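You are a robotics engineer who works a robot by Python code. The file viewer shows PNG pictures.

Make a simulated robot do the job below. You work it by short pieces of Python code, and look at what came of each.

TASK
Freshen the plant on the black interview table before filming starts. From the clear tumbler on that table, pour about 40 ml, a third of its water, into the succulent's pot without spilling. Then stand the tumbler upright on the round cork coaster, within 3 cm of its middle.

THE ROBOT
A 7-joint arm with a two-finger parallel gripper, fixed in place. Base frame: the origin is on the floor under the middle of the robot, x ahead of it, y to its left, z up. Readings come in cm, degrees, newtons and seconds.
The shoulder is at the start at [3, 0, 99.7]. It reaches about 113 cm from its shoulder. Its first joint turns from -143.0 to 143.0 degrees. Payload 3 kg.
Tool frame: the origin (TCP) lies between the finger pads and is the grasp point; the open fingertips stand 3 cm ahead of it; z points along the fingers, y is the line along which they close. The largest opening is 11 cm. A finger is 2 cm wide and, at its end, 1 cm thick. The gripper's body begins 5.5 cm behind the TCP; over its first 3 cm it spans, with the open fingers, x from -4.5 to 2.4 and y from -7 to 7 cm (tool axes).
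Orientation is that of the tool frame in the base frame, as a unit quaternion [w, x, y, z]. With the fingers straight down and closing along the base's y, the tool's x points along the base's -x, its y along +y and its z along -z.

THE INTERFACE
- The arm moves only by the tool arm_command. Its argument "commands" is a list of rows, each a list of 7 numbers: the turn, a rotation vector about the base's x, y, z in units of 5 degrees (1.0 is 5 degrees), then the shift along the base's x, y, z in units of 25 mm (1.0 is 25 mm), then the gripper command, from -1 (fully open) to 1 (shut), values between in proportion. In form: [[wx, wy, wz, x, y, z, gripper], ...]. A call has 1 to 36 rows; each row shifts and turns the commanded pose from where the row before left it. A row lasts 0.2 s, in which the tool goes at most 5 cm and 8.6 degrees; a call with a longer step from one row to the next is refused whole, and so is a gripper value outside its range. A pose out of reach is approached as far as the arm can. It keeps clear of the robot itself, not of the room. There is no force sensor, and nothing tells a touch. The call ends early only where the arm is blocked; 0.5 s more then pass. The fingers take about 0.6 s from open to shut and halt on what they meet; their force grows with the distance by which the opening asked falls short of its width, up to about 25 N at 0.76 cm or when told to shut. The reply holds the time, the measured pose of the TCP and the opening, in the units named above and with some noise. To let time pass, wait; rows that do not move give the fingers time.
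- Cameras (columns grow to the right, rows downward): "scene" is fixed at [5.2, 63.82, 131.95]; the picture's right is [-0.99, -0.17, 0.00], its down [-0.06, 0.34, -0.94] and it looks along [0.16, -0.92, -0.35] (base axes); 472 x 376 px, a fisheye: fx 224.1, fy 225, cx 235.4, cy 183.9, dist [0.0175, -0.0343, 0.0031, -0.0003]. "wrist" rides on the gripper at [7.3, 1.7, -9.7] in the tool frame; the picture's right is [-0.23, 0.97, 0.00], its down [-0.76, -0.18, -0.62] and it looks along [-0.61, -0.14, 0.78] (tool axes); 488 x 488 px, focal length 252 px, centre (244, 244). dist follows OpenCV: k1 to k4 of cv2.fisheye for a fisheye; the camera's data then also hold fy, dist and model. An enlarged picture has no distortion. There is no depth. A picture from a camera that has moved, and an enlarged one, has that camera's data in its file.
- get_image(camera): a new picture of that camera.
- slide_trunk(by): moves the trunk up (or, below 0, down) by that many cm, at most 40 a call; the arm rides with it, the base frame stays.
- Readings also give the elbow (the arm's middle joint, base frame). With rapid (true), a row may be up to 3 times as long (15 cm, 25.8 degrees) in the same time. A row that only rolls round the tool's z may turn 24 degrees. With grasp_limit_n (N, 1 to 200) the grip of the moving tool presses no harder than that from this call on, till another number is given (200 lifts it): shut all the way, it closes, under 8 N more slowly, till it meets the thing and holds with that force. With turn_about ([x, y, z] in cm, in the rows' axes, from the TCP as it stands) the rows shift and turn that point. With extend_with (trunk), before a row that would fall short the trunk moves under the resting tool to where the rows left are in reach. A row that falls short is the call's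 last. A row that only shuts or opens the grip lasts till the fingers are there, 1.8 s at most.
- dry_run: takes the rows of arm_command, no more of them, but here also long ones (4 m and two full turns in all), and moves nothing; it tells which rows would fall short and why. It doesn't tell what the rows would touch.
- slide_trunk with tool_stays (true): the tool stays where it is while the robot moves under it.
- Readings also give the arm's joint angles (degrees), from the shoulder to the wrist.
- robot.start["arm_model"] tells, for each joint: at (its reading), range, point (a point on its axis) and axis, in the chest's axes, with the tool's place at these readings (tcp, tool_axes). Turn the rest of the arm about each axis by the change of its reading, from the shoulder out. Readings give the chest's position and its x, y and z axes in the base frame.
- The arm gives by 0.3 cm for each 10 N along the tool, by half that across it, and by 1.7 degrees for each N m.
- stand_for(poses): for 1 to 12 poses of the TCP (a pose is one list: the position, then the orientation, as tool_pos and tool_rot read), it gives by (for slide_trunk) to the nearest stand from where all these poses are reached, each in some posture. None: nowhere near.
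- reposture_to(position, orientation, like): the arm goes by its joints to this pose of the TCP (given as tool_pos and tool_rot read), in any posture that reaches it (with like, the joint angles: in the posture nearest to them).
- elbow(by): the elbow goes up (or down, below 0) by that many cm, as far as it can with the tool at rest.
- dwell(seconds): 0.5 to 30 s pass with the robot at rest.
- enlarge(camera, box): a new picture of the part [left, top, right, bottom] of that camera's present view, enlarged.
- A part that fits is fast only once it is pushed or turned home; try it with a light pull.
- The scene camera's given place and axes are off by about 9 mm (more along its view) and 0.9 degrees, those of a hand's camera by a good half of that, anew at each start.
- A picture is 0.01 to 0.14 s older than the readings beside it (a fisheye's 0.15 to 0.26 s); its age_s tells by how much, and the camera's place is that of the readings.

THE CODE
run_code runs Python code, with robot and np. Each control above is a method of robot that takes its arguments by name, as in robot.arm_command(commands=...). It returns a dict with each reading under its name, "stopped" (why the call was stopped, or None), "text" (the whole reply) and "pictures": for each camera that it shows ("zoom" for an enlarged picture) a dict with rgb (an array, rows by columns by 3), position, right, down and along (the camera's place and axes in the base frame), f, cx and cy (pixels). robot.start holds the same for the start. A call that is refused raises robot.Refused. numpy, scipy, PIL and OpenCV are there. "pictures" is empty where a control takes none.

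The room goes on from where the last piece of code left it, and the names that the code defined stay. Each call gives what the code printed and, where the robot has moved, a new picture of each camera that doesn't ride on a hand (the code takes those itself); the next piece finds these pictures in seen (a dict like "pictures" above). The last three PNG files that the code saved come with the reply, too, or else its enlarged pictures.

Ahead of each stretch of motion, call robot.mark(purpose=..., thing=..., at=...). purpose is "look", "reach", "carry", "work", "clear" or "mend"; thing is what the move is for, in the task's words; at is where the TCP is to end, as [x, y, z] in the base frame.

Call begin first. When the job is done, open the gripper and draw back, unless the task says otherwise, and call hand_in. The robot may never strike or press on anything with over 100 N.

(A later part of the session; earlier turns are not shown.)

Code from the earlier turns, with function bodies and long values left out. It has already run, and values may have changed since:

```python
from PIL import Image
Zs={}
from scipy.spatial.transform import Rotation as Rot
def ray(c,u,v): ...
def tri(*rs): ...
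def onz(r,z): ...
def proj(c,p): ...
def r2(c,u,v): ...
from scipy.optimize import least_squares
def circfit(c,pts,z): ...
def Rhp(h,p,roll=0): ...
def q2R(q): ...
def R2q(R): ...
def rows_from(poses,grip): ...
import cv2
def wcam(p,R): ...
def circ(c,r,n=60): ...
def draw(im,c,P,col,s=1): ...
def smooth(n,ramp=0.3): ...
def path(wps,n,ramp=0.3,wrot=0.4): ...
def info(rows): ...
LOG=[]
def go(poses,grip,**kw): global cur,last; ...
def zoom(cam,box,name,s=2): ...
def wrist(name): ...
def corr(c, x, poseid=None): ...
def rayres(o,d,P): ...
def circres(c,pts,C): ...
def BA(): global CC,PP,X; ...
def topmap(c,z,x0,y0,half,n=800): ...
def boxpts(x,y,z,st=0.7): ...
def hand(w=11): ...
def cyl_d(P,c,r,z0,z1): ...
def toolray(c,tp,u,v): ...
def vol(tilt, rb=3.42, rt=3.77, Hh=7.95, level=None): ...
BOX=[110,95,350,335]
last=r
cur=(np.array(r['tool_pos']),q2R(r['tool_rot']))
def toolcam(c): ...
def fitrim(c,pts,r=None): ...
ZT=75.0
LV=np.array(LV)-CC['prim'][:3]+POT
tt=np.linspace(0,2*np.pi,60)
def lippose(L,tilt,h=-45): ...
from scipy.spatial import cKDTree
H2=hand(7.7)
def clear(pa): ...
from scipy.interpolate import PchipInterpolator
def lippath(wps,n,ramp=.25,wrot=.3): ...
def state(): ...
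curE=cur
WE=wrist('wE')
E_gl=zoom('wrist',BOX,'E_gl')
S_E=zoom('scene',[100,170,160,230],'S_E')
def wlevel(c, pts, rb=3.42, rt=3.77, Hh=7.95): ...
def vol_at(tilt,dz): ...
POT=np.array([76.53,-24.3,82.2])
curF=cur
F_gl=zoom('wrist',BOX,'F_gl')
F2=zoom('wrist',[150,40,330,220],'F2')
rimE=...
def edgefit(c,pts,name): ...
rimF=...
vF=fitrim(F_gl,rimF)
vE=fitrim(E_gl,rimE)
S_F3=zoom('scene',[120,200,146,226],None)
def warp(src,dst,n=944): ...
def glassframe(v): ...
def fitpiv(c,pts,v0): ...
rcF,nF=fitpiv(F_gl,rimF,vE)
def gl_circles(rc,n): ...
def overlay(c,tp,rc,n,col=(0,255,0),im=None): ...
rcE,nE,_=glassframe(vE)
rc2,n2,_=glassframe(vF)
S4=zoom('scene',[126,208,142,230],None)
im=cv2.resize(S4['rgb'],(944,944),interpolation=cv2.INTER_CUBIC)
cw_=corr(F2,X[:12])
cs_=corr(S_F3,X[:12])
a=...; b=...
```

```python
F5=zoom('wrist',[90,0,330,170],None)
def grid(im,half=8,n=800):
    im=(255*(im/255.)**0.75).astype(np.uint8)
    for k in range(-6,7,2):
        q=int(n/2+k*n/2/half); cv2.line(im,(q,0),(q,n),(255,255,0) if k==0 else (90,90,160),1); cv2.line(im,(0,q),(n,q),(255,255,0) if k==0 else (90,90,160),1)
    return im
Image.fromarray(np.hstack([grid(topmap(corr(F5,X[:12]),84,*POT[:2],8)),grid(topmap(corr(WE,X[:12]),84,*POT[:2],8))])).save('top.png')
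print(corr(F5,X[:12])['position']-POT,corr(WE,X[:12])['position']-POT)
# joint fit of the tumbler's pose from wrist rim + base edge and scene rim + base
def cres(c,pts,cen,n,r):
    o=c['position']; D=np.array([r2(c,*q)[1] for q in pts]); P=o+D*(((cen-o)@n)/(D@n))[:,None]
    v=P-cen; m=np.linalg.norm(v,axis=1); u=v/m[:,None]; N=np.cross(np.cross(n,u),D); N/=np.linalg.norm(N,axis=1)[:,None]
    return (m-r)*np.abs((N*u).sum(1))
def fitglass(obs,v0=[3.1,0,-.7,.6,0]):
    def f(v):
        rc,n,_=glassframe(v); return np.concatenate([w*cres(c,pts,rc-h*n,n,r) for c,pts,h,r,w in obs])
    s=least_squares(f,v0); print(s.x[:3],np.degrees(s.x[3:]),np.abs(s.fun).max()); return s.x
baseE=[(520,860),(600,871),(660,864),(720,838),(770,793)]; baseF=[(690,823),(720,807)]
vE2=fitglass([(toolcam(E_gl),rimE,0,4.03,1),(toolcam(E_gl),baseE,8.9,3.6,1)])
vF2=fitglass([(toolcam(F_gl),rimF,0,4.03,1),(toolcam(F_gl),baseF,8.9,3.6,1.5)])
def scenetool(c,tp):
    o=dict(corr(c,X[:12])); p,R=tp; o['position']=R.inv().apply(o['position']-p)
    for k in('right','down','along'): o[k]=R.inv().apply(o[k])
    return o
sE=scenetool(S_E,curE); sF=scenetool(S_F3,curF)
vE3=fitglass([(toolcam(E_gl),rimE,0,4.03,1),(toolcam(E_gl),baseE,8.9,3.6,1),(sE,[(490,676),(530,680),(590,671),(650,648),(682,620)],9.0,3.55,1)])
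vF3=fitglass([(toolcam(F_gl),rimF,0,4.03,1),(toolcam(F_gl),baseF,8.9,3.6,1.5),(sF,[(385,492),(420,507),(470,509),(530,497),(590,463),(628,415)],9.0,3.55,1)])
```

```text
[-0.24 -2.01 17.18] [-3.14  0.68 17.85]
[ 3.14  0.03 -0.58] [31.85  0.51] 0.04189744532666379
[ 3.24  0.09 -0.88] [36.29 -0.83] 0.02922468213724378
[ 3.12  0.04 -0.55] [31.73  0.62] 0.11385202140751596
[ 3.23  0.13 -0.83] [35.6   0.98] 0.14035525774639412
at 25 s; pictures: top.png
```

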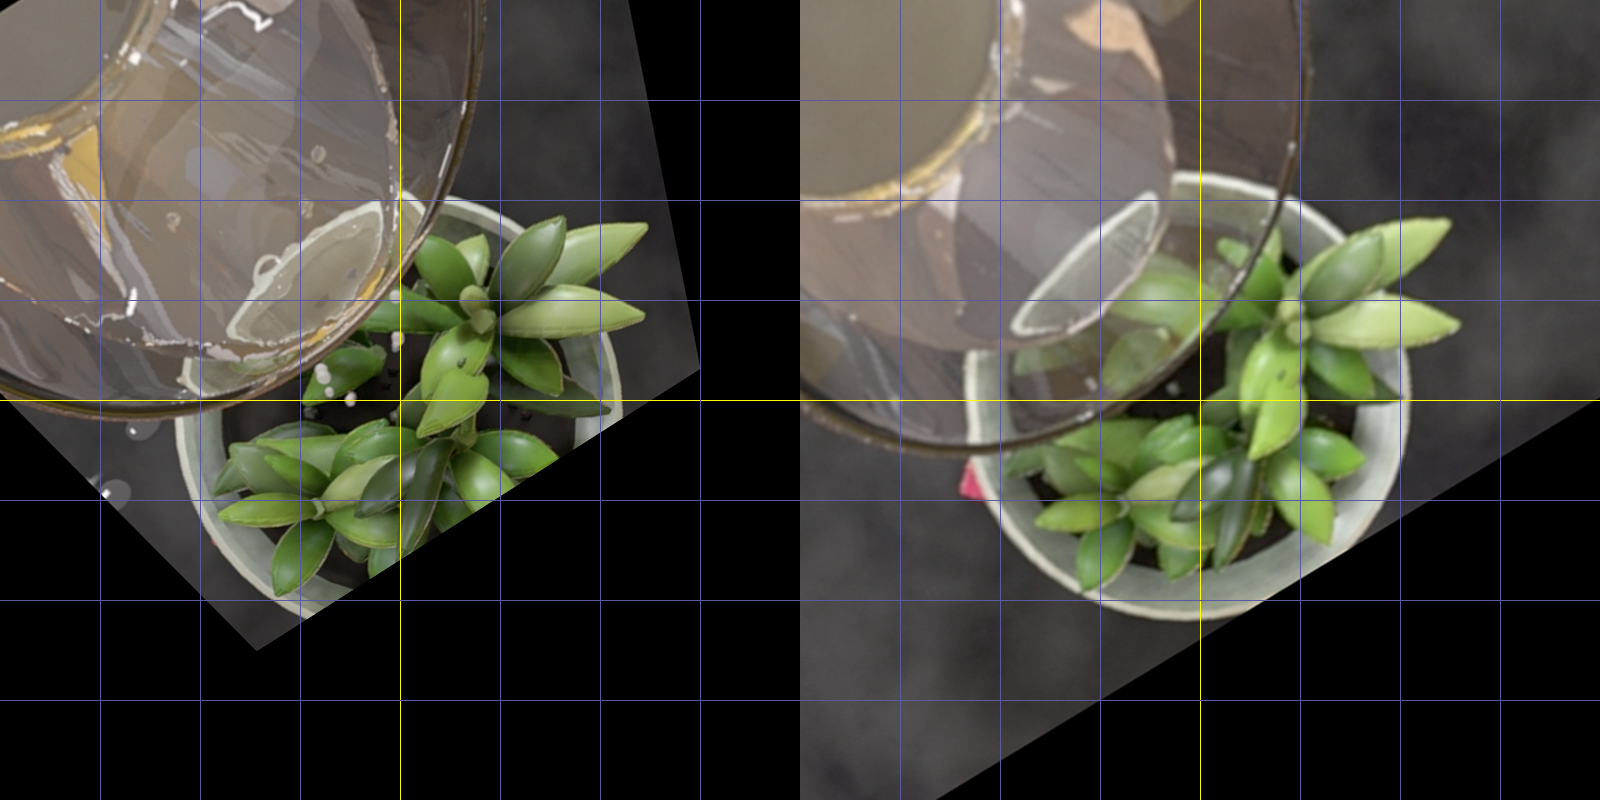

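```python
aG=36.2; RC=np.array([3.22,.08,-.86]); UP=np.array([np.cos(np.radians(aG)),0,-np.sin(np.radians(aG))]); FW=np.cross(UP,[0,1,0]); LIP=RC+3.85*FW
print(FW,np.array(state()))
GL=np.vstack([RC-h*UP+(4.02-h*.052)*(np.outer(np.cos(tt),FW)+np.outer(np.sin(tt),[0,1,0])) for h in np.linspace(0,9.1,25)])
def lipT(psi): return RC+3.85*(np.cos(np.radians(psi))*FW-np.sin(np.radians(psi))*np.array([0,1,0]))
def pp(L,tilt,d,psi):
    dv=np.array([np.cos(np.radians(d)),np.sin(np.radians(d)),0])
    R=Rot.from_rotvec(np.cross([0,0,1],dv)*np.radians(tilt))*Rhp(d-psi,aG)
    return np.array(L)-R.apply(lipT(psi)),R
def seg(a,b,n=8): return np.linspace(a,b,n)
extra=np.vstack([seg([1.25,1.73,1.6],[-1.06,2.29,2.75]),seg([-1.06,2.29,2.75],[-2.33,2.18,1.8]),seg([1,1.2,1.6],[-1.06,1.6,2.6]),seg([-1.6,-2.2,2.6],[-3.2,-2.19,3.15]),seg([-1.4,-2.1,2.6],[-2.6,-1.1,2.6]),seg([-1.4,-2.1,2.6],[.3,-1.2,3.3]),seg([-1.4,-1.2,2.2],[-.3,-.6,2.6]),seg([.4,.2,4.3],[1.5,1.4,3.7]),seg([-.25,.24,4.6],[.33,-.82,4.66]),seg([.23,3.11,3.13],[1.4,2,2.8]),seg([1.5,2,3],[4.8,3.3,2.5]),seg([2,1.5,3],[4.7,1.5,3])])+POT
OBS=np.vstack([LV,extra,circ(POT,5.05),circ(POT-[0,0,3],4.5),circ(POT-[0,0,6],3.5)]); KD=cKDTree(OBS)
def clr(P):
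    p,R=P; g=p+R.apply(GL); hh=p+R.apply(H2)
    return np.array([KD.query(g)[0].min(),KD.query(hh)[0].min(),min(g[:,2].min(),hh[:,2].min())-ZT])
for d,psi in [(-10,45),(-10,60),(-20,45),(-15,55),(-25,45),(-10,75),(0,70)]:
    L=POT+[-1.9,.6,3.9]
    s=state()
    poses=[cur,pp(POT+[-1.5,1,6],44,-45,0),pp(POT+[-2,1,6],42,(d-45)/2,psi/2),pp(L+[0,0,.6],44,d,psi),pp(L,55,d,psi),pp(L,62,d,psi),pp(L,70,d,psi)]
    rows=rows_from(poses,1); zt_=poses[-1][1].apply([0,0,1])
    rows+=[[*(-zt_*1),0,0,0,1]]*6
    print(d,psi,[clr(P) for P in poses[3:]],robot.dry_run(commands=[[float(v) for v in r] for r in rows])['text'][:120])
```

```text
[ 0.59 -0.    0.81] [ 75.82 -23.52  87.78  55.08 -44.92]
-10 45 [array([1.04, 0.78, 5.37]), array([1.05, 0.78, 6.13]), array([1.16, 1.27, 7.1 ]), array([1.27, 1.82, 8.28])] would fall short: row 6, 7, 8, 9, 10, 11, 12 (row 6: joint 6 at its end (1 is at the shoulder); short by 0.6 cm and 6.0 
-10 60 [array([1.04, 0.17, 5.37]), array([1.03, 0.26, 6.13]), array([1.14, 0.72, 7.1 ]), array([1.26, 1.19, 8.27])] would fall short: row 5, 6, 7, 8, 9, 10, 11, 12 (row 5: joint 6 at its end (1 is at the shoulder); short by 0.6 cm and 6
-20 45 [array([1.04, 0.76, 5.37]), array([1.23, 0.73, 6.13]), array([1.31, 1.19, 7.1 ]), array([1.34, 1.77, 8.28])] would fall short: row 5, 6, 7, 8, 9, 10, 11, 12 (row 5: joint 6 at its end (1 is at the shoulder); short by 0.4 cm and 4
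-15 55 [array([1.03, 0.28, 5.36]), array([1.17, 0.39, 6.13]), array([1.25, 0.78, 7.1 ]), array([1.34, 1.33, 8.27])] would fall short: row 5, 6, 7, 8, 9, 10, 11, 12 (row 5: joint 6 at its end (1 is at the shoulder); short by 0.7 cm and 7
-25 45 [array([1.04, 0.67, 5.37]), array([1.19, 0.75, 6.13]), array([1.25, 1.16, 7.1 ]), array([1.3 , 1.71, 8.28])] would fall short: row 5, 6, 7, 8, 9, 10, 11, 12 (row 5: joint 6 at its end (1 is at the shoulder); short by 0.8 cm and 8
-10 75 [array([1.05, 0.1 , 5.37]), array([1.04, 0.16, 6.13]), array([1.16, 0.53, 7.1 ]), array([1.27, 1.06, 7.97])] would fall short: row 4, 5, 6, 7, 8, 9, 10, 11, 12 (row 4: joint 2, 6 at its end (1 is at the shoulder); short by 0.4 cm
0 70 [array([0.86, 0.08, 5.37]), array([0.73, 0.24, 6.13]), array([0.87, 0.52, 7.1 ]), array([1.03, 1.04, 8.04])] would fall short: row 6, 7, 8, 9, 10, 11, 12 (row 6: joint 2, 6 at its end (1 is at the shoulder); short by 1.0 cm and 1
at 25 s; pictures: scene
```

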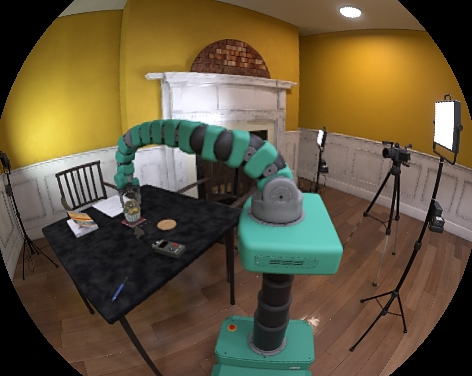

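```python
def P7(P): return [float(v) for v in [*P[0],*R2q(P[1])]]
L=POT+[-1.9,.6,4.3]
for d,psi in [(-45,0),(-30,0),(-25,15),(-20,30),(-10,45),(-20,45),(0,45),(-45,-30),(-60,-45),(-70,-45),(-45,-45),(-90,-60),(-45,-60)]:
    poses=[cur,pp(POT+[-1.5,1,6],44,-45,0),pp(POT+[-2,1,6],42,(d-45)/2,psi/2),pp(L+[0,0,.6],44,d,psi)]+[pp(L,t,d,psi) for t in (55,60,63,66,69,72,76)]
    print(d,psi,robot.dry_run(commands=rows_from(poses,1))['text'],'||',robot.stand_for(poses=[P7(poses[i]) for i in (3,4,7,9)])['text'])
```

```text
-45 0 would fall short: row 10 (row 10: joint 6 at its end (1 is at the shoulder); short by 0.7 cm and 7.0 degrees; no clear posture reaches the last pose from here; it does with the tool turned by [10.0, -10.0, -6.0] degrees about the base axes; with extend_with the robot looks for a place from which the rows are in reach) || by: None
-30 0 would fall short: row 9, 10 (row 9: joint 6 at its end (1 is at the shoulder); short by 0.3 cm and 3.0 degrees; no clear posture reaches the last pose from here; it does with the tool turned by [3.0, -14.0, -4.0] degrees about the base axes; with extend_with the robot looks for a place from which the rows are in reach) || by: None
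-25 15 would fall short: row 9, 10 (row 9: joint 6 at its end (1 is at the shoulder); short by 0.6 cm and 5.0 degrees; no clear posture reaches the last pose from here; it does with the tool turned by [3.0, -15.0, -1.0] degrees about the base axes; with extend_with the robot looks for a place from which the rows are in reach) || by: None
-20 30 would fall short: row 8, 9, 10 (row 8: joint 6 at its end (1 is at the shoulder); short by 0.5 cm and 5.0 degrees; no clear posture reaches the last pose from here; it does with the tool turned by [4.0, -14.0, 2.0] degrees about the base axes; with extend_with the robot looks for a place from which the rows are in reach) || by: None
-10 45 would fall short: row 8, 9, 10 (row 8: joint 6 at its end (1 is at the shoulder); short by 0.5 cm and 5.0 degrees; no clear posture reaches the last pose from here; it does with the tool turned by [5.0, -13.0, 5.0] degrees about the base axes; with extend_with the robot looks for a place from which the rows are in reach) || by: None
-20 45 would fall short: row 6, 7, 8, 9, 10 (row 6: joint 6 at its end (1 is at the shoulder); short by 0.5 cm and 6.0 degrees; no clear posture reaches the last pose from here; it does with the tool turned by [6.0, -28.0, 10.0] degrees about the base axes; with extend_with the robot looks for a place from which the rows are in reach) || by: None
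0 45 would fall short: row 10 (row 10: joint 6, 7 at its end (1 is at the shoulder); short by 0.5 cm and 5.0 degrees; no clear posture reaches the last pose from here; it does with the tool turned by [8.0, -12.0, 5.0] degrees about the base axes; with extend_with the robot looks for a place from which the rows are in reach) || by: None
-45 -30 every row is in reach || by: 0.0
-60 -45 would fall short: row 3, 4 (row 3: joint 3, 7 at its end (1 is at the shoulder); short by 0.5 cm and 9.0 degrees; another posture of the arm reaches the last pose; with extend_with the robot looks for a place from which the rows are in reach) || by: 0.0
-70 -45 would fall short: row 3, 4, 5, 6, 7, 8, 9, 10 (row 3: joint 7 at its end (1 is at the shoulder); short by 1.0 cm and 11.0 degrees; another posture of the arm reaches the last pose; with extend_with the robot looks for a place from which the rows are in reach) || by: 0.0
-45 -45 would fall short: row 3, 4, 5, 6 (row 3: joint 3, 7 at its end (1 is at the shoulder); short by 1.0 cm and 17.0 degrees; another posture of the arm reaches the last pose; with extend_with the robot looks for a place from which the rows are in reach) || by: 0.0
-90 -60 would fall short: row 3, 4, 5, 6, 7, 8, 9, 10 (row 3: joint 7 at its end (1 is at the shoulder); short by 1.5 cm and 15.0 degrees; another posture of the arm reaches the last pose; with extend_with the robot looks for a place from which the rows are in reach) || by: 0.0
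-45 -60 would fall short: row 2, 3, 4, 5, 6, 7, 8, 9, 10 (row 2: joint 3, 7 at its end (1 is at the shoulder); short by 0.2 cm and 3.0 degrees; the last pose is in reach with the trunk moved by -5.0 cm; with extend_with the robot looks for a place from which the rows are in reach) || by: 0.0
at 25 s; pictures: scene
```

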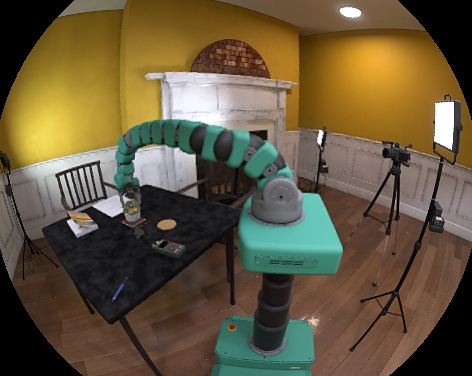

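```python
DATA=[robot.start]+LOG
def chain(q,sg=1):
    seq=[('z',-q[0])]+[('y',q[1])]*3+[('x',sg*q[2])]*2+[('y',q[3])]*4+[('z',q[4])]+[('y',q[5])]*3+[('z',q[6])]
    R=np.eye(3); Zs_=[]
    for ax,a in seq:
        c,s=np.cos(np.radians(a)),np.sin(np.radians(a))
        M={'x':[[1,0,0],[0,c,-s],[0,s,c]],'y':[[c,0,s],[0,1,0],[-s,0,c]],'z':[[c,-s,0],[s,c,0],[0,0,1]]}[ax]
        R=R@np.array(M); Zs_.append(R[:,2])
    return R,np.array(Zs_)
for sg in (1,-1):
    print(sg,[np.degrees((Rot.from_matrix(chain(d['joint angles'],sg)[0]).inv()*q2R(d['tool_rot'])).as_rotvec()) for d in DATA])
```

```text
1 [array([-0.02, -0.13,  0.02]), array([-0.02,  0.16, -0.1 ]), array([-0.05,  0.08,  0.18]), array([ 0.06, -0.09,  0.11]), array([0.03, 0.04, 0.08]), array([ 0.03, -0.05, -0.02])]
-1 [array([-26.13, -24.49,   8.91]), array([-5.5 , -2.97,  6.59]), array([ 83.66,  20.31, -79.9 ]), array([ 83.06,   2.38, -54.9 ]), array([ -0.12, -23.79,  63.34]), array([ 8.96, -9.09, 57.39])]
at 25 s; pictures: none, as the robot has not moved
```

```python
# links after: J1, J2a,b,c, J3a,b, J4a..d, J5, J6a..c, J7
def lens(v): return np.array([v[0],v[1],v[1],v[2],v[3],v[4],v[5],v[5],v[5],v[6],0,v[7],v[7],v[8],0])
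def FK(q,v,ch): 
    R,Z=chain(q); return np.array(ch)+[2.97,0,-8.35]+lens(v)@Z,R
v0=np.array([12,7.5,7.5,7.5,7.5,7,12,6,19.5])
s=least_squares(lambda v:np.r_[np.concatenate([FK(d['joint angles'],v,d['chest position'])[0]-d['tool_pos'] for d in DATA])/.15,(v-v0)/2],v0); VL=s.x; print(VL,np.abs(s.fun[:18]).max()*.15)
RNG=np.array(robot.start['arm_model']['range']); GEAR=np.array([1,3,2,4,1,3,1.])
def IK(P,q0,ch):
    def f(q):
        p,R=FK(q,VL,ch); return np.r_[(p-P[0])*10,np.degrees((Rot.from_matrix(R)*P[1].inv()).as_rotvec())*3,(q-q0)*GEAR*.03]
    s=least_squares(f,np.clip(q0,RNG[:,0]+.01,RNG[:,1]-.01),bounds=(RNG[:,0],RNG[:,1])); return s.x,np.linalg.norm(s.fun[:3])/10,np.linalg.norm(s.fun[3:6])/3
def trace(d,psi,dz=0,L=L,show=(44,55,60,64,68,72)):
    ch=np.array(last['chest position'])+[0,0,dz]; q=np.array(last['joint angles'])
    for k in np.linspace(0,1,8): q,*e=IK(pp(L+[0,0,.6],55-11*min(1,2*k),-45+(d+45)*k,psi*k),q,ch)
    print('d',d,'psi',psi,'trunk',dz)
    for t in range(44,74,2):
        q,*e=IK(pp(L,t,d,psi),q,ch)
        if t in show or t==54: print('  ',t,q.round(0),np.round(e,1))
for d,psi in [(-45,0),(0,45),(-45,-30),(-10,45),(0,60),(10,60)]: trace(d,psi)
trace(0,45,10); trace(-45,0,10); trace(0,45,-10)
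```

```text
[ 9.07  6.72  7.26  7.95  6.59  7.31 13.11  7.48 19.24] 0.18215830662303747
d -45 psi 0 trunk 0
   44 [ -19.   23.   24.   10.  -21.   19. -154.] [0. 0.]
   54 [  -8.   25.   17.    7.   -8.   25. -158.] [0. 0.]
   60 [  -1.   27.   13.    4.   -2.   29. -159.] [0. 0.]
   64 [   5.   28.    9.    2.    2.   32. -158.] [0. 0.]
   68 [  12.   31.    5.   -2.    6.   36. -155.] [0. 0.]
   72 [  19.   32.    0.   -5.    9.   39. -152.] [0.4 1.8]
d 0 psi 45 trunk 0
   44 [ -26.   25.   24.   10.  -52.   20. -143.] [0. 0.]
   54 [ -18.   27.   16.    7.  -43.   25. -153.] [0. 0.]
   60 [ -12.   29.   12.    5.  -39.   28. -158.] [0. 0.]
   64 [  -8.   30.    9.    3.  -38.   31. -162.] [0. 0.]
   68 [  -3.   31.    5.    0.  -37.   34. -166.] [0. 0.]
   72 [   7.   34.   -3.   -5.  -42.   39. -172.] [0.1 0.6]
d -45 psi -30 trunk 0
   44 [  -6.   19.   23.   17.  -18.   10. -172.] [ 1.2 12.5]
   54 [  69.   28.  -29.    4.   30.   23. -172.] [0. 0.]
   60 [  62.   28.  -24.    3.   30.   26. -172.] [0. 0.]
   64 [  57.   29.  -20.    2.   29.   28. -171.] [0. 0.]
   68 [  52.   30.  -16.    1.   29.   30. -171.] [0. 0.]
   72 [  45.   31.  -11.   -0.   30.   33. -170.] [0. 0.]
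d -10 psi 45 trunk 0
   44 [ -22.   27.   19.    8.  -44.   23. -138.] [0. 0.]
   54 [ -12.   29.   12.    4.  -36.   29. -148.] [0. 0.]
   60 [  -5.   31.    6.    1.  -34.   33. -153.] [0. 0.]
   64 [   5.   34.   -1.   -4.  -36.   38. -159.] [0. 0.]
   68 [   7.   34.   -2.   -5.  -38.   39. -162.] [0.5 2.4]
   72 [   6.   34.   -2.   -4.  -38.   39. -164.] [1. 5.]
d 0 psi 60 trunk 0
   44 [ -25.   28.   19.    7.  -51.   24. -132.] [0. 0.]
   54 [ -16.   30.   12.    4.  -47.   29. -141.] [0. 0.]
   60 [  -9.   32.    7.    2.  -45.   32. -148.] [0. 0.]
   64 [  -3.   33.    3.   -1.  -47.   35. -153.] [0. 0.]
   68 [   4.   35.   -3.   -5.  -51.   38. -160.] [0.2 1.1]
   72 [   4.   35.   -3.   -5.  -52.   38. -163.] [0.7 3.2]
d 10 psi 60 trunk 0
   44 [ -31.   27.   25.    9.  -61.   20. -134.] [0. 0.]
   54 [ -24.   28.   18.    7.  -54.   24. -144.] [0. 0.]
   60 [ -19.   29.   14.    6.  -52.   27. -149.] [0. 0.]
   64 [ -16.   30.   12.    5.  -51.   28. -153.] [0. 0.]
   68 [ -12.   31.    9.    3.  -50.   31. -158.] [0. 0.]
   72 [  -8.   32.    5.    1.  -51.   33. -162.] [0. 0.]
d 0 psi 45 trunk 10
   44 [ -28.   31.   23.    7.  -39.   18. -146.] [0. 0.]
   54 [ -18.   32.   16.    5.  -35.   23. -153.] [0. 0.]
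   60 [ -11.   33.   10.    2.  -34.   27. -157.] [0. 0.]
   64 [  -4.   34.    6.   -0.  -34.   30. -160.] [0. 0.]
   68 [   6.   37.   -2.   -5.  -39.   35. -164.] [0.1 0.5]
   72 [   7.   37.   -2.   -5.  -40.   35. -167.] [0.6 2.9]
d -45 psi 0 trunk 10
   44 [ -18.   28.   23.    9.   -9.   17. -158.] [0. 0.]
   54 [  -7.   29.   16.    6.   -1.   22. -160.] [0. 0.]
   60 [   1.   31.   11.    3.    3.   27. -159.] [0. 0.]
   64 [   7.   32.    8.    1.    6.   30. -158.] [0. 0.]
   68 [  17.   35.    1.   -5.    7.   36. -154.] [0.  0.1]
   72 [  19.   36.    1.   -6.    8.   37. -153.] [0.6 2.7]
d 0 psi 45 trunk -10
   44 [ -17.   21.   18.   12.  -56.   22. -141.] [0. 0.]
   54 [ -13.   23.   13.    8.  -45.   27. -154.] [0. 0.]
   60 [  -9.   25.   10.    6.  -42.   30. -160.] [0. 0.]
   64 [  -6.   27.    7.    4.  -40.   33. -165.] [0. 0.]
   68 [  -2.   28.    3.    1.  -40.   36. -170.] [0. 0.]
   72 [   9.   30.   -4.   -2.  -41.   39. -172.] [0.2 1.2]
at 25 s; pictures: none, as the robot has not moved
```

```python
def ppath(wps,n,ramp=.3):
    W=np.array(wps,float); d=np.hypot(np.linalg.norm(np.diff(W[:,:3],axis=0),axis=1),.2*np.linalg.norm(np.diff(W[:,3:],axis=0)*[2,1,1],axis=1))
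    u=np.r_[0,np.cumsum(d)];u/=u[-1]
    V=PchipInterpolator(u,W)(np.clip(smooth(n,ramp),0,1))
    return [pp(v[:3],*v[3:]) for v in V]
for d,psi in [(0,45),(2,48),(5,50)]:
  for Lr in ([-2.6,.55,3.3],[-2.6,.55,3.7],[-2.3,.5,3.7],[-2.9,.55,3.3]):
    print(d,psi,Lr,[clr(pp(POT+Lr,t,d,psi))[:2] for t in (42,48,54,60,68)])
s=state(); DP,PS=2,47
pa=ppath([[*s[:4],-45,0],[*(POT+[-1.3,1.0,5.7]),46,-43,2],[*(POT+[-2.2,.8,5.4]),42,-20,25],[*(POT+[-2.7,.55,4.5]),42,DP,PS]],14,.25); pa[0]=cur
print([clr(P)[:2] for P in pa]); info(rows_from(pa,1))
print(robot.dry_run(commands=rows_from(pa+[pp(POT+[-2.6,.55,3.6],t,DP,PS) for t in (48,54,60,64,66,68,70,72,74)],1))['text'])
trace(DP,PS,0,POT+[-2.6,.55,3.6])
```

```text
0 45 [-2.6, 0.55, 3.3] [array([0.47, 0.43]), array([0.53, 0.75]), array([0.59, 0.98]), array([0.65, 1.31]), array([0.72, 1.79])]
0 45 [-2.6, 0.55, 3.7] [array([0.72, 0.35]), array([0.78, 0.75]), array([0.84, 1.08]), array([0.9 , 1.46]), array([0.98, 2.  ])]
0 45 [-2.3, 0.5, 3.7] [array([0.51, 0.08]), array([0.62, 0.46]), array([0.7 , 0.85]), array([0.78, 1.23]), array([0.89, 1.77])]
0 45 [-2.9, 0.55, 3.3] [array([0.66, 0.71]), array([0.69, 0.96]), array([0.72, 1.24]), array([0.74, 1.57]), array([0.77, 2.05])]
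2 48 [-2.6, 0.55, 3.3] [array([0.47, 0.38]), array([0.49, 0.57]), array([0.52, 0.83]), array([0.57, 1.17]), array([0.64, 1.63])]
2 48 [-2.6, 0.55, 3.7] [array([0.62, 0.27]), array([0.7, 0.5]), array([0.77, 0.9 ]), array([0.85, 1.32]), array([0.96, 1.83])]
2 48 [-2.3, 0.5, 3.7] [array([0.44, 0.22]), array([0.51, 0.25]), array([0.6 , 0.64]), array([0.7 , 1.07]), array([0.85, 1.61])]
2 48 [-2.9, 0.55, 3.3] [array([0.57, 0.59]), array([0.6 , 0.82]), array([0.63, 1.12]), array([0.66, 1.42]), array([0.71, 1.88])]
5 50 [-2.6, 0.55, 3.3] [array([0.31, 0.3 ]), array([0.35, 0.5 ]), array([0.41, 0.74]), array([0.48, 1.04]), array([0.59, 1.53])]
5 50 [-2.6, 0.55, 3.7] [array([0.55, 0.18]), array([0.64, 0.48]), array([0.73, 0.8 ]), array([0.81, 1.18]), array([0.91, 1.74])]
5 50 [-2.3, 0.5, 3.7] [array([0.3, 0.2]), array([0.42, 0.21]), array([0.54, 0.56]), array([0.66, 0.94]), array([0.78, 1.5 ])]
5 50 [-2.9, 0.55, 3.3] [array([0.47, 0.52]), array([0.52, 0.78]), array([0.57, 1.01]), array([0.63, 1.32]), array([0.7 , 1.81])]
[array([1.04, 4.28]), array([1.08, 4.28]), array([1.18, 4.29]), array([1.35, 4.29]), array([1.53, 4.29]), array([1.65, 4.26]), array([1.76, 3.96]), array([1.74, 3.46]), array([1.73, 2.91]), array([1.74, 2.45]), array([1.68, 1.95]), array([1.58, 1.46]), array([1.36, 1.08]), array([1.22, 0.89]), array([1.18, 0.81])]
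14 rows max turn 4.918239140133977 max shift 0.7489301948869334
every row is in reach
d 2 psi 47 trunk 0
   44 [ -28.   25.   25.   10.  -55.   19. -142.] [0. 0.]
   54 [ -20.   27.   18.    8.  -46.   24. -151.] [0. 0.]
   60 [ -15.   28.   14.    6.  -42.   27. -157.] [0. 0.]
   64 [ -12.   29.   11.    4.  -40.   29. -160.] [0. 0.]
   68 [  -7.   31.    7.    2.  -39.   32. -164.] [0. 0.]
   72 [  -1.   33.    3.   -1.  -40.   35. -169.] [0. 0.]
at 25 s; pictures: scene
```

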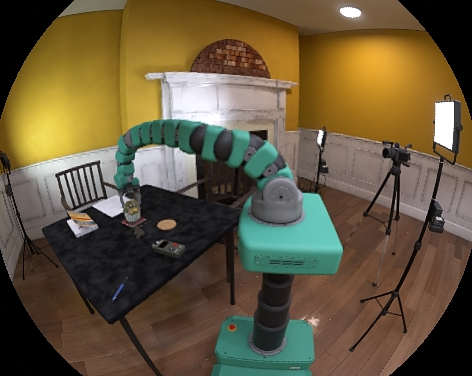

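```python
import time
DP,PS=0,44
s=state()
pa=ppath([[*s[:4],-45,0],[*(POT+[-1.3,1.0,5.7]),46,-43,2],[*(POT+[-2.3,.8,5.4]),42,-21,23],[*(POT+[-3.1,.55,4.5]),42,DP,PS]],14,.2); pa[0]=cur
print([clr(P)[:2] for P in pa[-3:]])
robot.mark(purpose='mend',thing="tumbler: stop the trickle and bring its lip over the open soil of the succulent's pot",at=[float(v) for v in pa[-1][0]])
t0=time.time(); go(pa,1); print('wall',time.time()-t0); curG=cur
WG=wrist('wG'); G_gl=zoom('wrist',BOX,'G_gl'); S_G=zoom('scene',[112,192,162,242],'S_G')
```

```text
[array([1.64, 1.47]), array([1.51, 1.24]), array([1.47, 1.19])]
14 rows max turn 4.420262793078027 max shift 0.7194529058198682
time: 28.4
tool_pos: [68.02, -22.76, 87.6]
tool_rot: [0.28, 0.922, -0.253, 0.093]
width: 7.67
joint angles: [-2.5, 22.6, 7.7, 15.8, -52.6, 17.2, -126.5]
elbow: [51.01, -5.38, 124.58]
joints allow a turn about the tool's z of: [330.0, -40.0]
trunk travel left (down, up): [-37.9, 11.1]
chest position: [0.14, -0.02, 108.47]
chest axes: [[1.0, 0.0, -0.0011], [0.0, 1.0, 0.0], [0.0011, 0.0, 1.0]]
err [0.13 0.09 0.09] [-0.14  0.24 -0.3 ]
wall 6.730678081512451
at 29 s; pictures: scene, wG.png, G_gl.png, S_G.png
```

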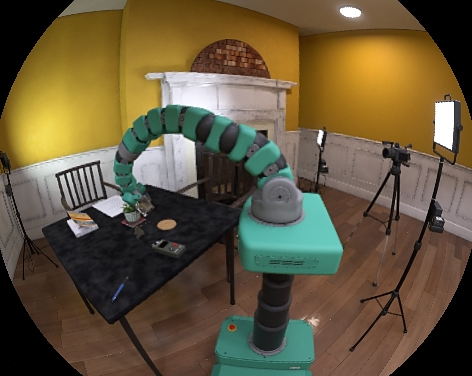

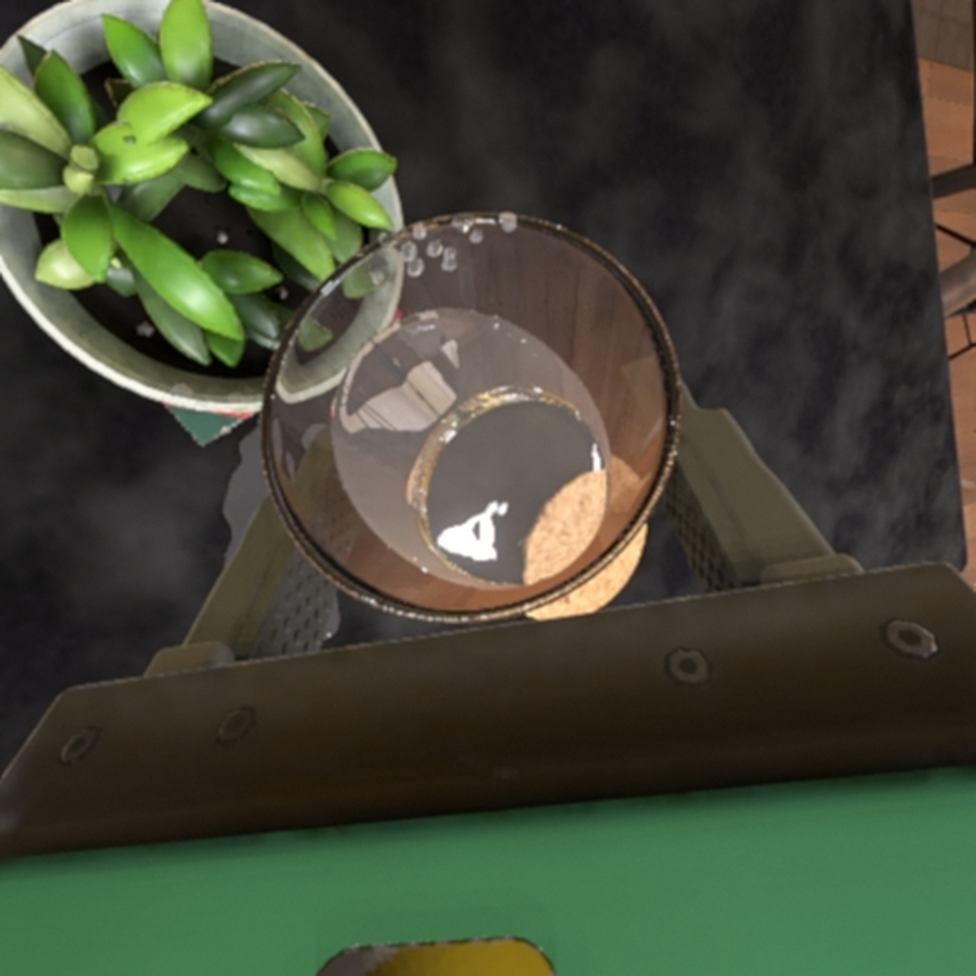

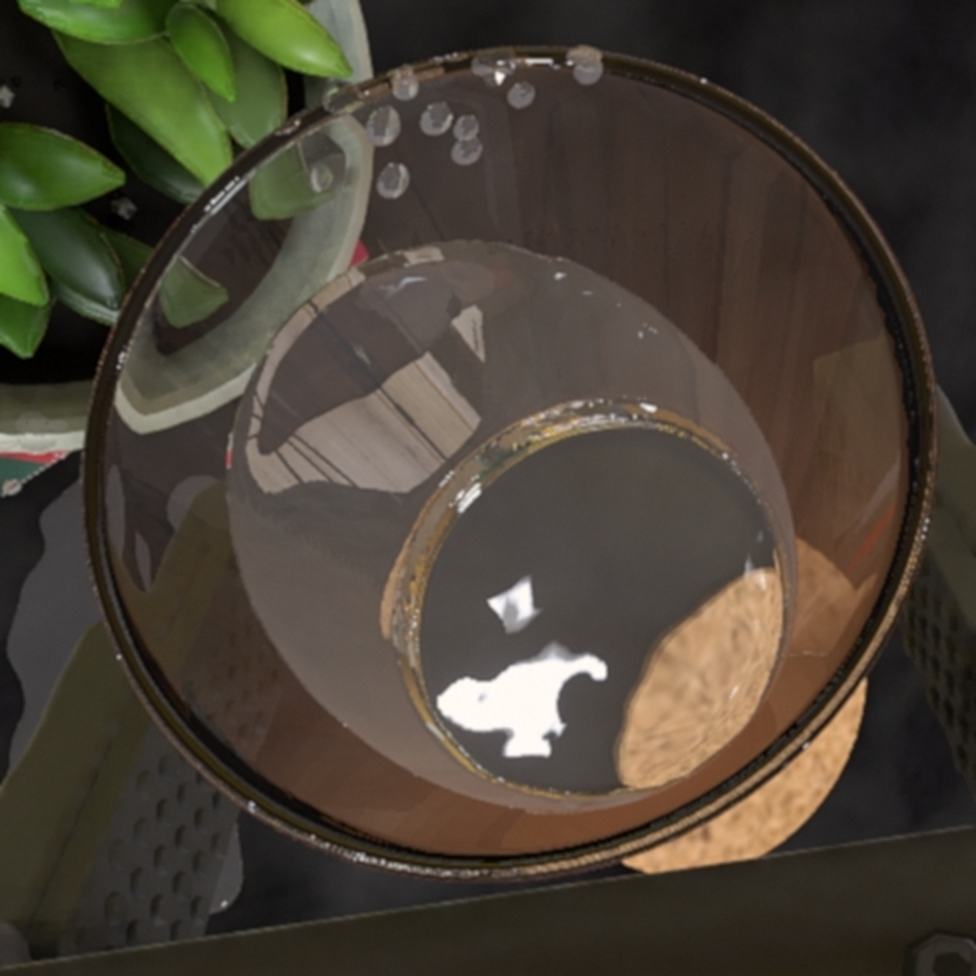

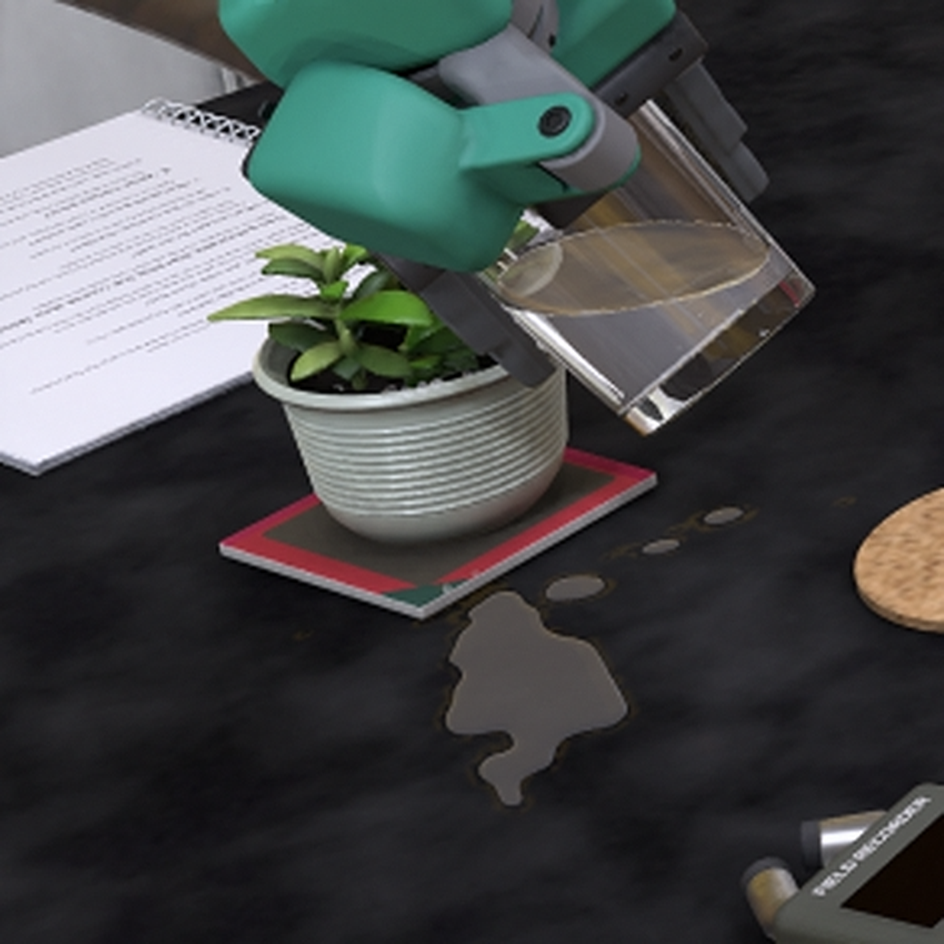

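```python
S_G2=zoom('scene',[130,194,158,220],None)
im=cv2.resize(S_G2['rgb'],(944,944),interpolation=cv2.INTER_CUBIC); Image.fromarray((255*(im/255.)**0.75).astype(np.uint8)).save('S_G2.png')
rimG=[(535,44),(440,55),(330,100),(230,175),(145,277),(92,400),(80,500),(98,620),(157,730),(260,825),(370,870),(480,882),(600,863),(710,812),(810,730),(888,618),(930,495),(936,390),(910,270),(842,163),(745,93),(650,57)]
vG=fitglass([(toolcam(G_gl),rimG,0,4.03,1)])
rcG,nG,_=glassframe(vG)
Image.fromarray(np.hstack([overlay(G_gl,curG,rcG,nG)[:944],overlay(S_G2,curG,rcG,nG)])).save('oG.png')
```

```text
[ 3.02  0.2  -0.81] [37.65 -2.45] 0.023387617293929325
at 29 s; pictures: S_G2.png, oG.png
```

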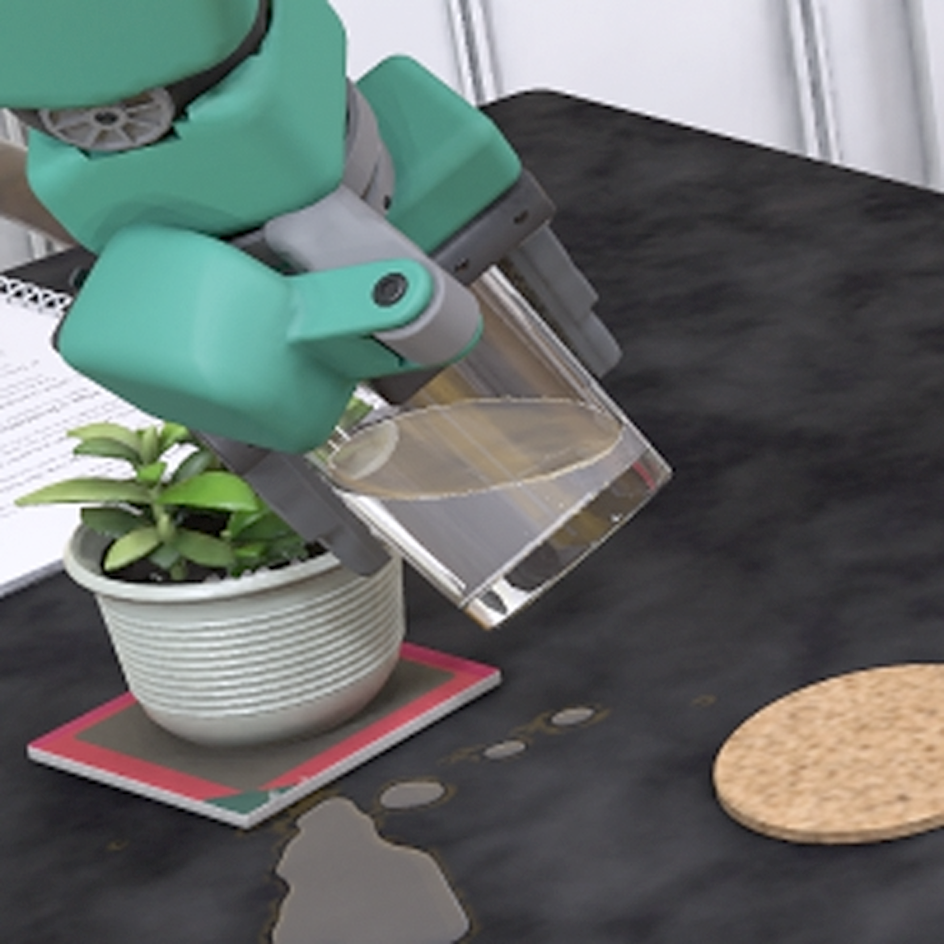

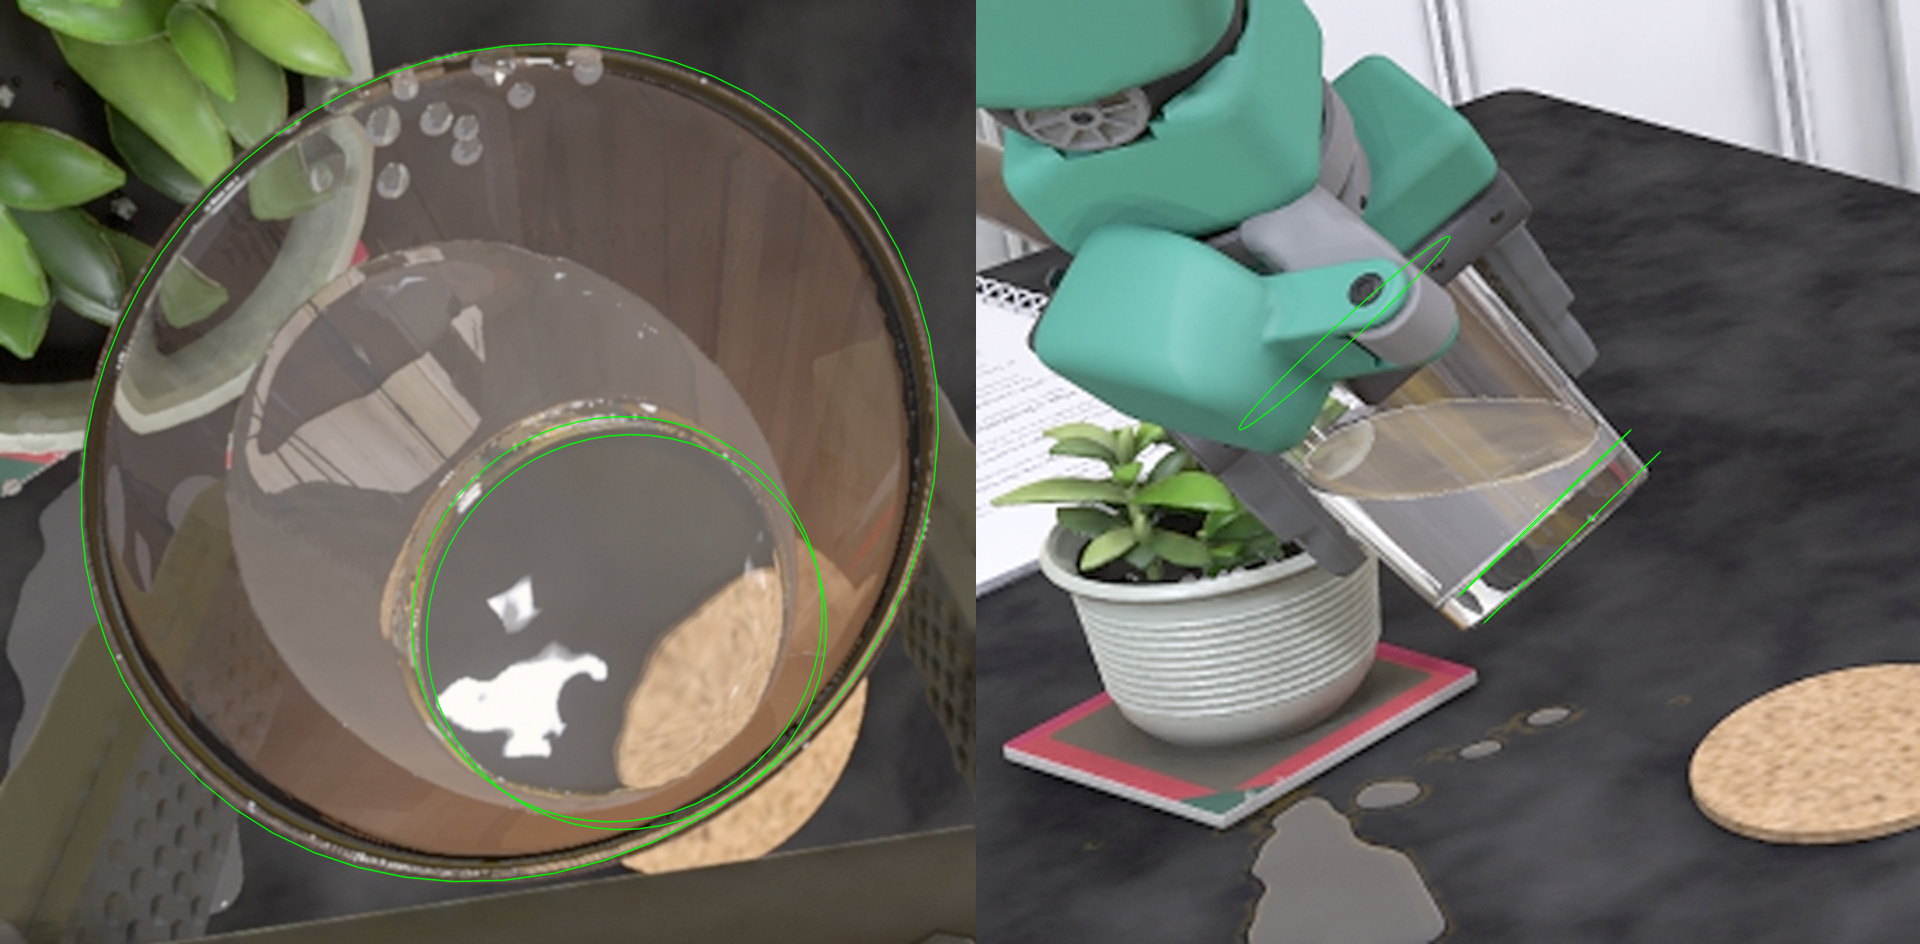

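```python
T2=np.linspace(0,2*np.pi,241)
def curvedist(c,P,pts):
    uv=proj(c,P)*2+.5; a=uv[:-1];b=uv[1:]; out=[]
    for q in np.array(pts,float):
        t=np.clip(((q-a)*(b-a)).sum(1)/np.maximum(((b-a)**2).sum(1),1e-9),0,1); d=np.linalg.norm(a+t[:,None]*(b-a)-q,axis=1); out.append(d.min())
    return np.array(out)*np.linalg.norm(P.mean(0)-c['position'])/(2*c['f'])
def ring(rc,n,f,h,r): return rc-h*n+r*(np.outer(np.cos(T2),f)+np.outer(np.sin(T2),np.cross(f,n)))
RB,RT,HH=3.42,3.77,7.95
def wring(rc,n,f,g,lev):
    e=np.outer(np.cos(T2),f)+np.outer(np.sin(T2),np.cross(f,n)); b=rc-HH*n; k=(RT-RB)/HH
    z=(lev*(n@g)-RB*(e@g))/(n@g+k*(e@g)); P=b+np.outer(z,n)+(RB+k*z)[:,None]*e
    return P[z>0] if (z<=0).any() and False else P
def silh(c,rc,n,f,pts):
    out=[]
    for q in pts:
        o,d=r2(c,*q); m=np.cross(d,n); m/=np.linalg.norm(m); dist=abs((o-rc)@m)
        A=np.c_[d,n]; s,h=np.linalg.lstsq(A,rc-o,rcond=None)[0]; out.append(dist-(4.0-.046*h))
    return np.array(out)
def fitall(tp,wc,rimp,watw,sc,basep,silp,wats,v0,basew=None):
    g=tp[1].inv().apply([0,0,1]); t=toolcam(wc); s_=scenetool(sc,tp)
    def f(x):
        rc,n,fw=glassframe(x[:5]); sx=dict(s_); sx['position']=s_['position']+x[6]*s_['right']+x[7]*s_['down']
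        W=wring(rc,n,fw,g,x[5])
        r=[cres(t,rimp,rc,n,4.02),curvedist(t,W,watw),curvedist(sx,W,wats),silh(sx,rc,n,fw,silp)*1.5,curvedist(sx,ring(rc,n,fw,9.05,3.53),basep),x[6:]*.25]
        if basew: r.append(cres(t,basew,rc-8.9*n,n,3.6))
        return np.concatenate(r)
    s=least_squares(f,[*v0,2.9,0,0]); x=s.x; rc,n,fw=glassframe(x[:5]); tilt=np.degrees(np.arccos(n@g)); nw=tp[1].apply(n)
    print(x[:3],np.degrees(x[3:5]),'lev %.2f'%x[5],x[6:],'tilt %.1f dir %.1f'%(tilt,np.degrees(np.arctan2(nw[1],nw[0]))),'V %.1f'%vol(tilt,level=x[5]),'rms %.3f max %.3f'%(np.sqrt(np.mean(s.fun**2)),np.abs(s.fun).max()))
    return x
watG=[(470,240),(400,248),(330,283),(265,348),(232,430),(228,510),(250,600),(300,680),(380,755),(480,800),(580,812),(680,788),(760,710),(795,600),(785,490),(735,390),(660,310),(570,260)]
watGs=[(329,468),(345,447),(390,422),(450,404),(520,397),(580,400),(615,415),(621,432),(595,458),(540,480),(470,495),(410,499),(360,492)]
xG=fitall(curG,G_gl,rimG,watG,S_G2,[(492,630),(560,580),(620,528),(672,477)],[(400,556),(440,589),(480,622),(502,268),(560,337),(620,409),(668,466)],watGs,vG)
watE=[(530,196),(460,208),(390,245),(335,310),(297,410),(287,520),(305,610),(350,700),(420,775),(600,208),(680,255),(750,335),(805,440),(824,530)]
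xE=fitall(curE,E_gl,rimE,watE,S_E,[(490,676),(530,680),(590,671),(650,648),(682,620)],[(636,410),(657,510),(680,605),(447,560),(482,668)],[(455,540),(480,513),(530,494),(590,489),(635,500),(648,522),(625,552),(570,574),(510,577),(470,564)],vE2,baseE)
```

```text
[ 2.84  0.31 -0.8 ] [41.56  1.66] lev 3.20 [0.14 0.06] tilt 37.3 dir 4.0 V 124.4 rms 0.096 max 0.299
[ 3.04 -0.01 -0.63] [33.07  0.09] lev 3.34 [0.04 0.12] tilt 40.5 dir -45.5 V 130.5 rms 0.131 max 0.415
at 29 s; pictures: none, as the robot has not moved
```

```python
def wring2(rc,n,f,g,lev,dr=0):
    e=np.outer(np.cos(T2),f)+np.outer(np.sin(T2),np.cross(f,n)); b=rc-HH*n; k=(RT-RB)/HH
    z=(lev*(n@g)-(RB+dr)*(e@g))/(n@g+k*(e@g)); return b+np.outer(z,n)+(RB+dr+k*z)[:,None]*e
def fitall(tp,wc,rimp,watw,sc,basep,silp,wats,v0,basew=None,name=None,freeg=True):
    g0=tp[1].inv().apply([0,0,1]); t=toolcam(wc); s_=scenetool(sc,tp)
    def parts(x):
        rc,n,fw=glassframe(x[:5]); sx=dict(s_); sx['position']=s_['position']+x[6]*s_['right']+x[7]*s_['down']
        g=tp[1].inv().apply([x[9],x[10],1]); g/=np.linalg.norm(g)
        return rc,n,fw,sx,wring2(rc,n,fw,g,x[5],x[8])
    def f(x,sp=False):
        rc,n,fw,sx,W=parts(x)
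        r=[cres(t,rimp,rc,n,4.0+x[11]),curvedist(t,W,watw),curvedist(sx,W,wats),silh(sx,rc,n,fw,silp)*1.5,curvedist(sx,ring(rc,n,fw,9.05,3.53),basep),x[6:8]*.25,x[8:9]*.3,x[9:11]*(1 if freeg else 100),x[11:12]*2]
        if basew: r.append(cres(t,basew,rc-8.9*n,n,3.6))
        return r if sp else np.concatenate(r)
    s=least_squares(f,[*v0,3.1,0,0,0,0,0,0]); x=s.x; rc,n,fw,sx,W=parts(x); tilt=np.degrees(np.arccos(n@g0)); nw=tp[1].apply(n)
    print(x[:3],np.degrees(x[3:5]),'lev %.2f'%x[5],x[6:],'tilt %.1f dir %.1f'%(tilt,np.degrees(np.arctan2(nw[1],nw[0]))),'V %.1f'%vol(tilt,level=x[5]),[round(float(np.abs(r).max()),2) for r in f(x,True)])
    if name:
        ims=[]
        for c in (t,sx):
            im=cv2.resize(c['rgb'],None,fx=2,fy=2,interpolation=cv2.INTER_CUBIC); im=(255*(im/255.)**0.7).astype(np.uint8)
            for P in (ring(rc,n,fw,0,4+x[11]),ring(rc,n,fw,9.05,3.53),ring(rc,n,fw,HH,RB)): draw(im,c,P,(0,255,0),2)
            draw(im,c,W,(255,0,0),2); ims.append(im[:944])
        Image.fromarray(np.hstack(ims)).save(name+'.png')
    return x
argG=(curG,G_gl,rimG,watG,S_G2,[(492,630),(560,580),(620,528),(672,477)],[(400,556),(440,589),(480,622),(502,268),(560,337),(620,409),(668,466)],watGs,vG)
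argE=(curE,E_gl,rimE,watE,S_E,[(490,676),(530,680),(590,671),(650,648),(682,620)],[(636,410),(657,510),(680,605),(447,560),(482,668)],[(455,540),(480,513),(530,494),(590,489),(635,500),(648,522),(625,552),(570,574),(510,577),(470,564)],vE2,baseE)
xG=fitall(*argG,name='oG'); xE=fitall(*argE,name='oE')
```

```text
[ 2.97  0.28 -0.81] [39.54  1.22] lev 3.37 [ 0.01 -0.13 -0.05  0.05  0.01  0.  ] tilt 39.0 dir 2.2 V 131.2 [0.09, 0.05, 0.05, 0.2, 0.03, 0.03, 0.02, 0.05, 0.0]
[ 3.2   0.04 -0.7 ] [32.16  0.37] lev 3.53 [-0.   -0.17 -0.18  0.01 -0.03 -0.02] tilt 41.5 dir -45.9 V 138.3 [0.04, 0.08, 0.12, 0.17, 0.13, 0.04, 0.05, 0.03, 0.05, 0.05]
at 29 s; pictures: oG.png, oE.png
```

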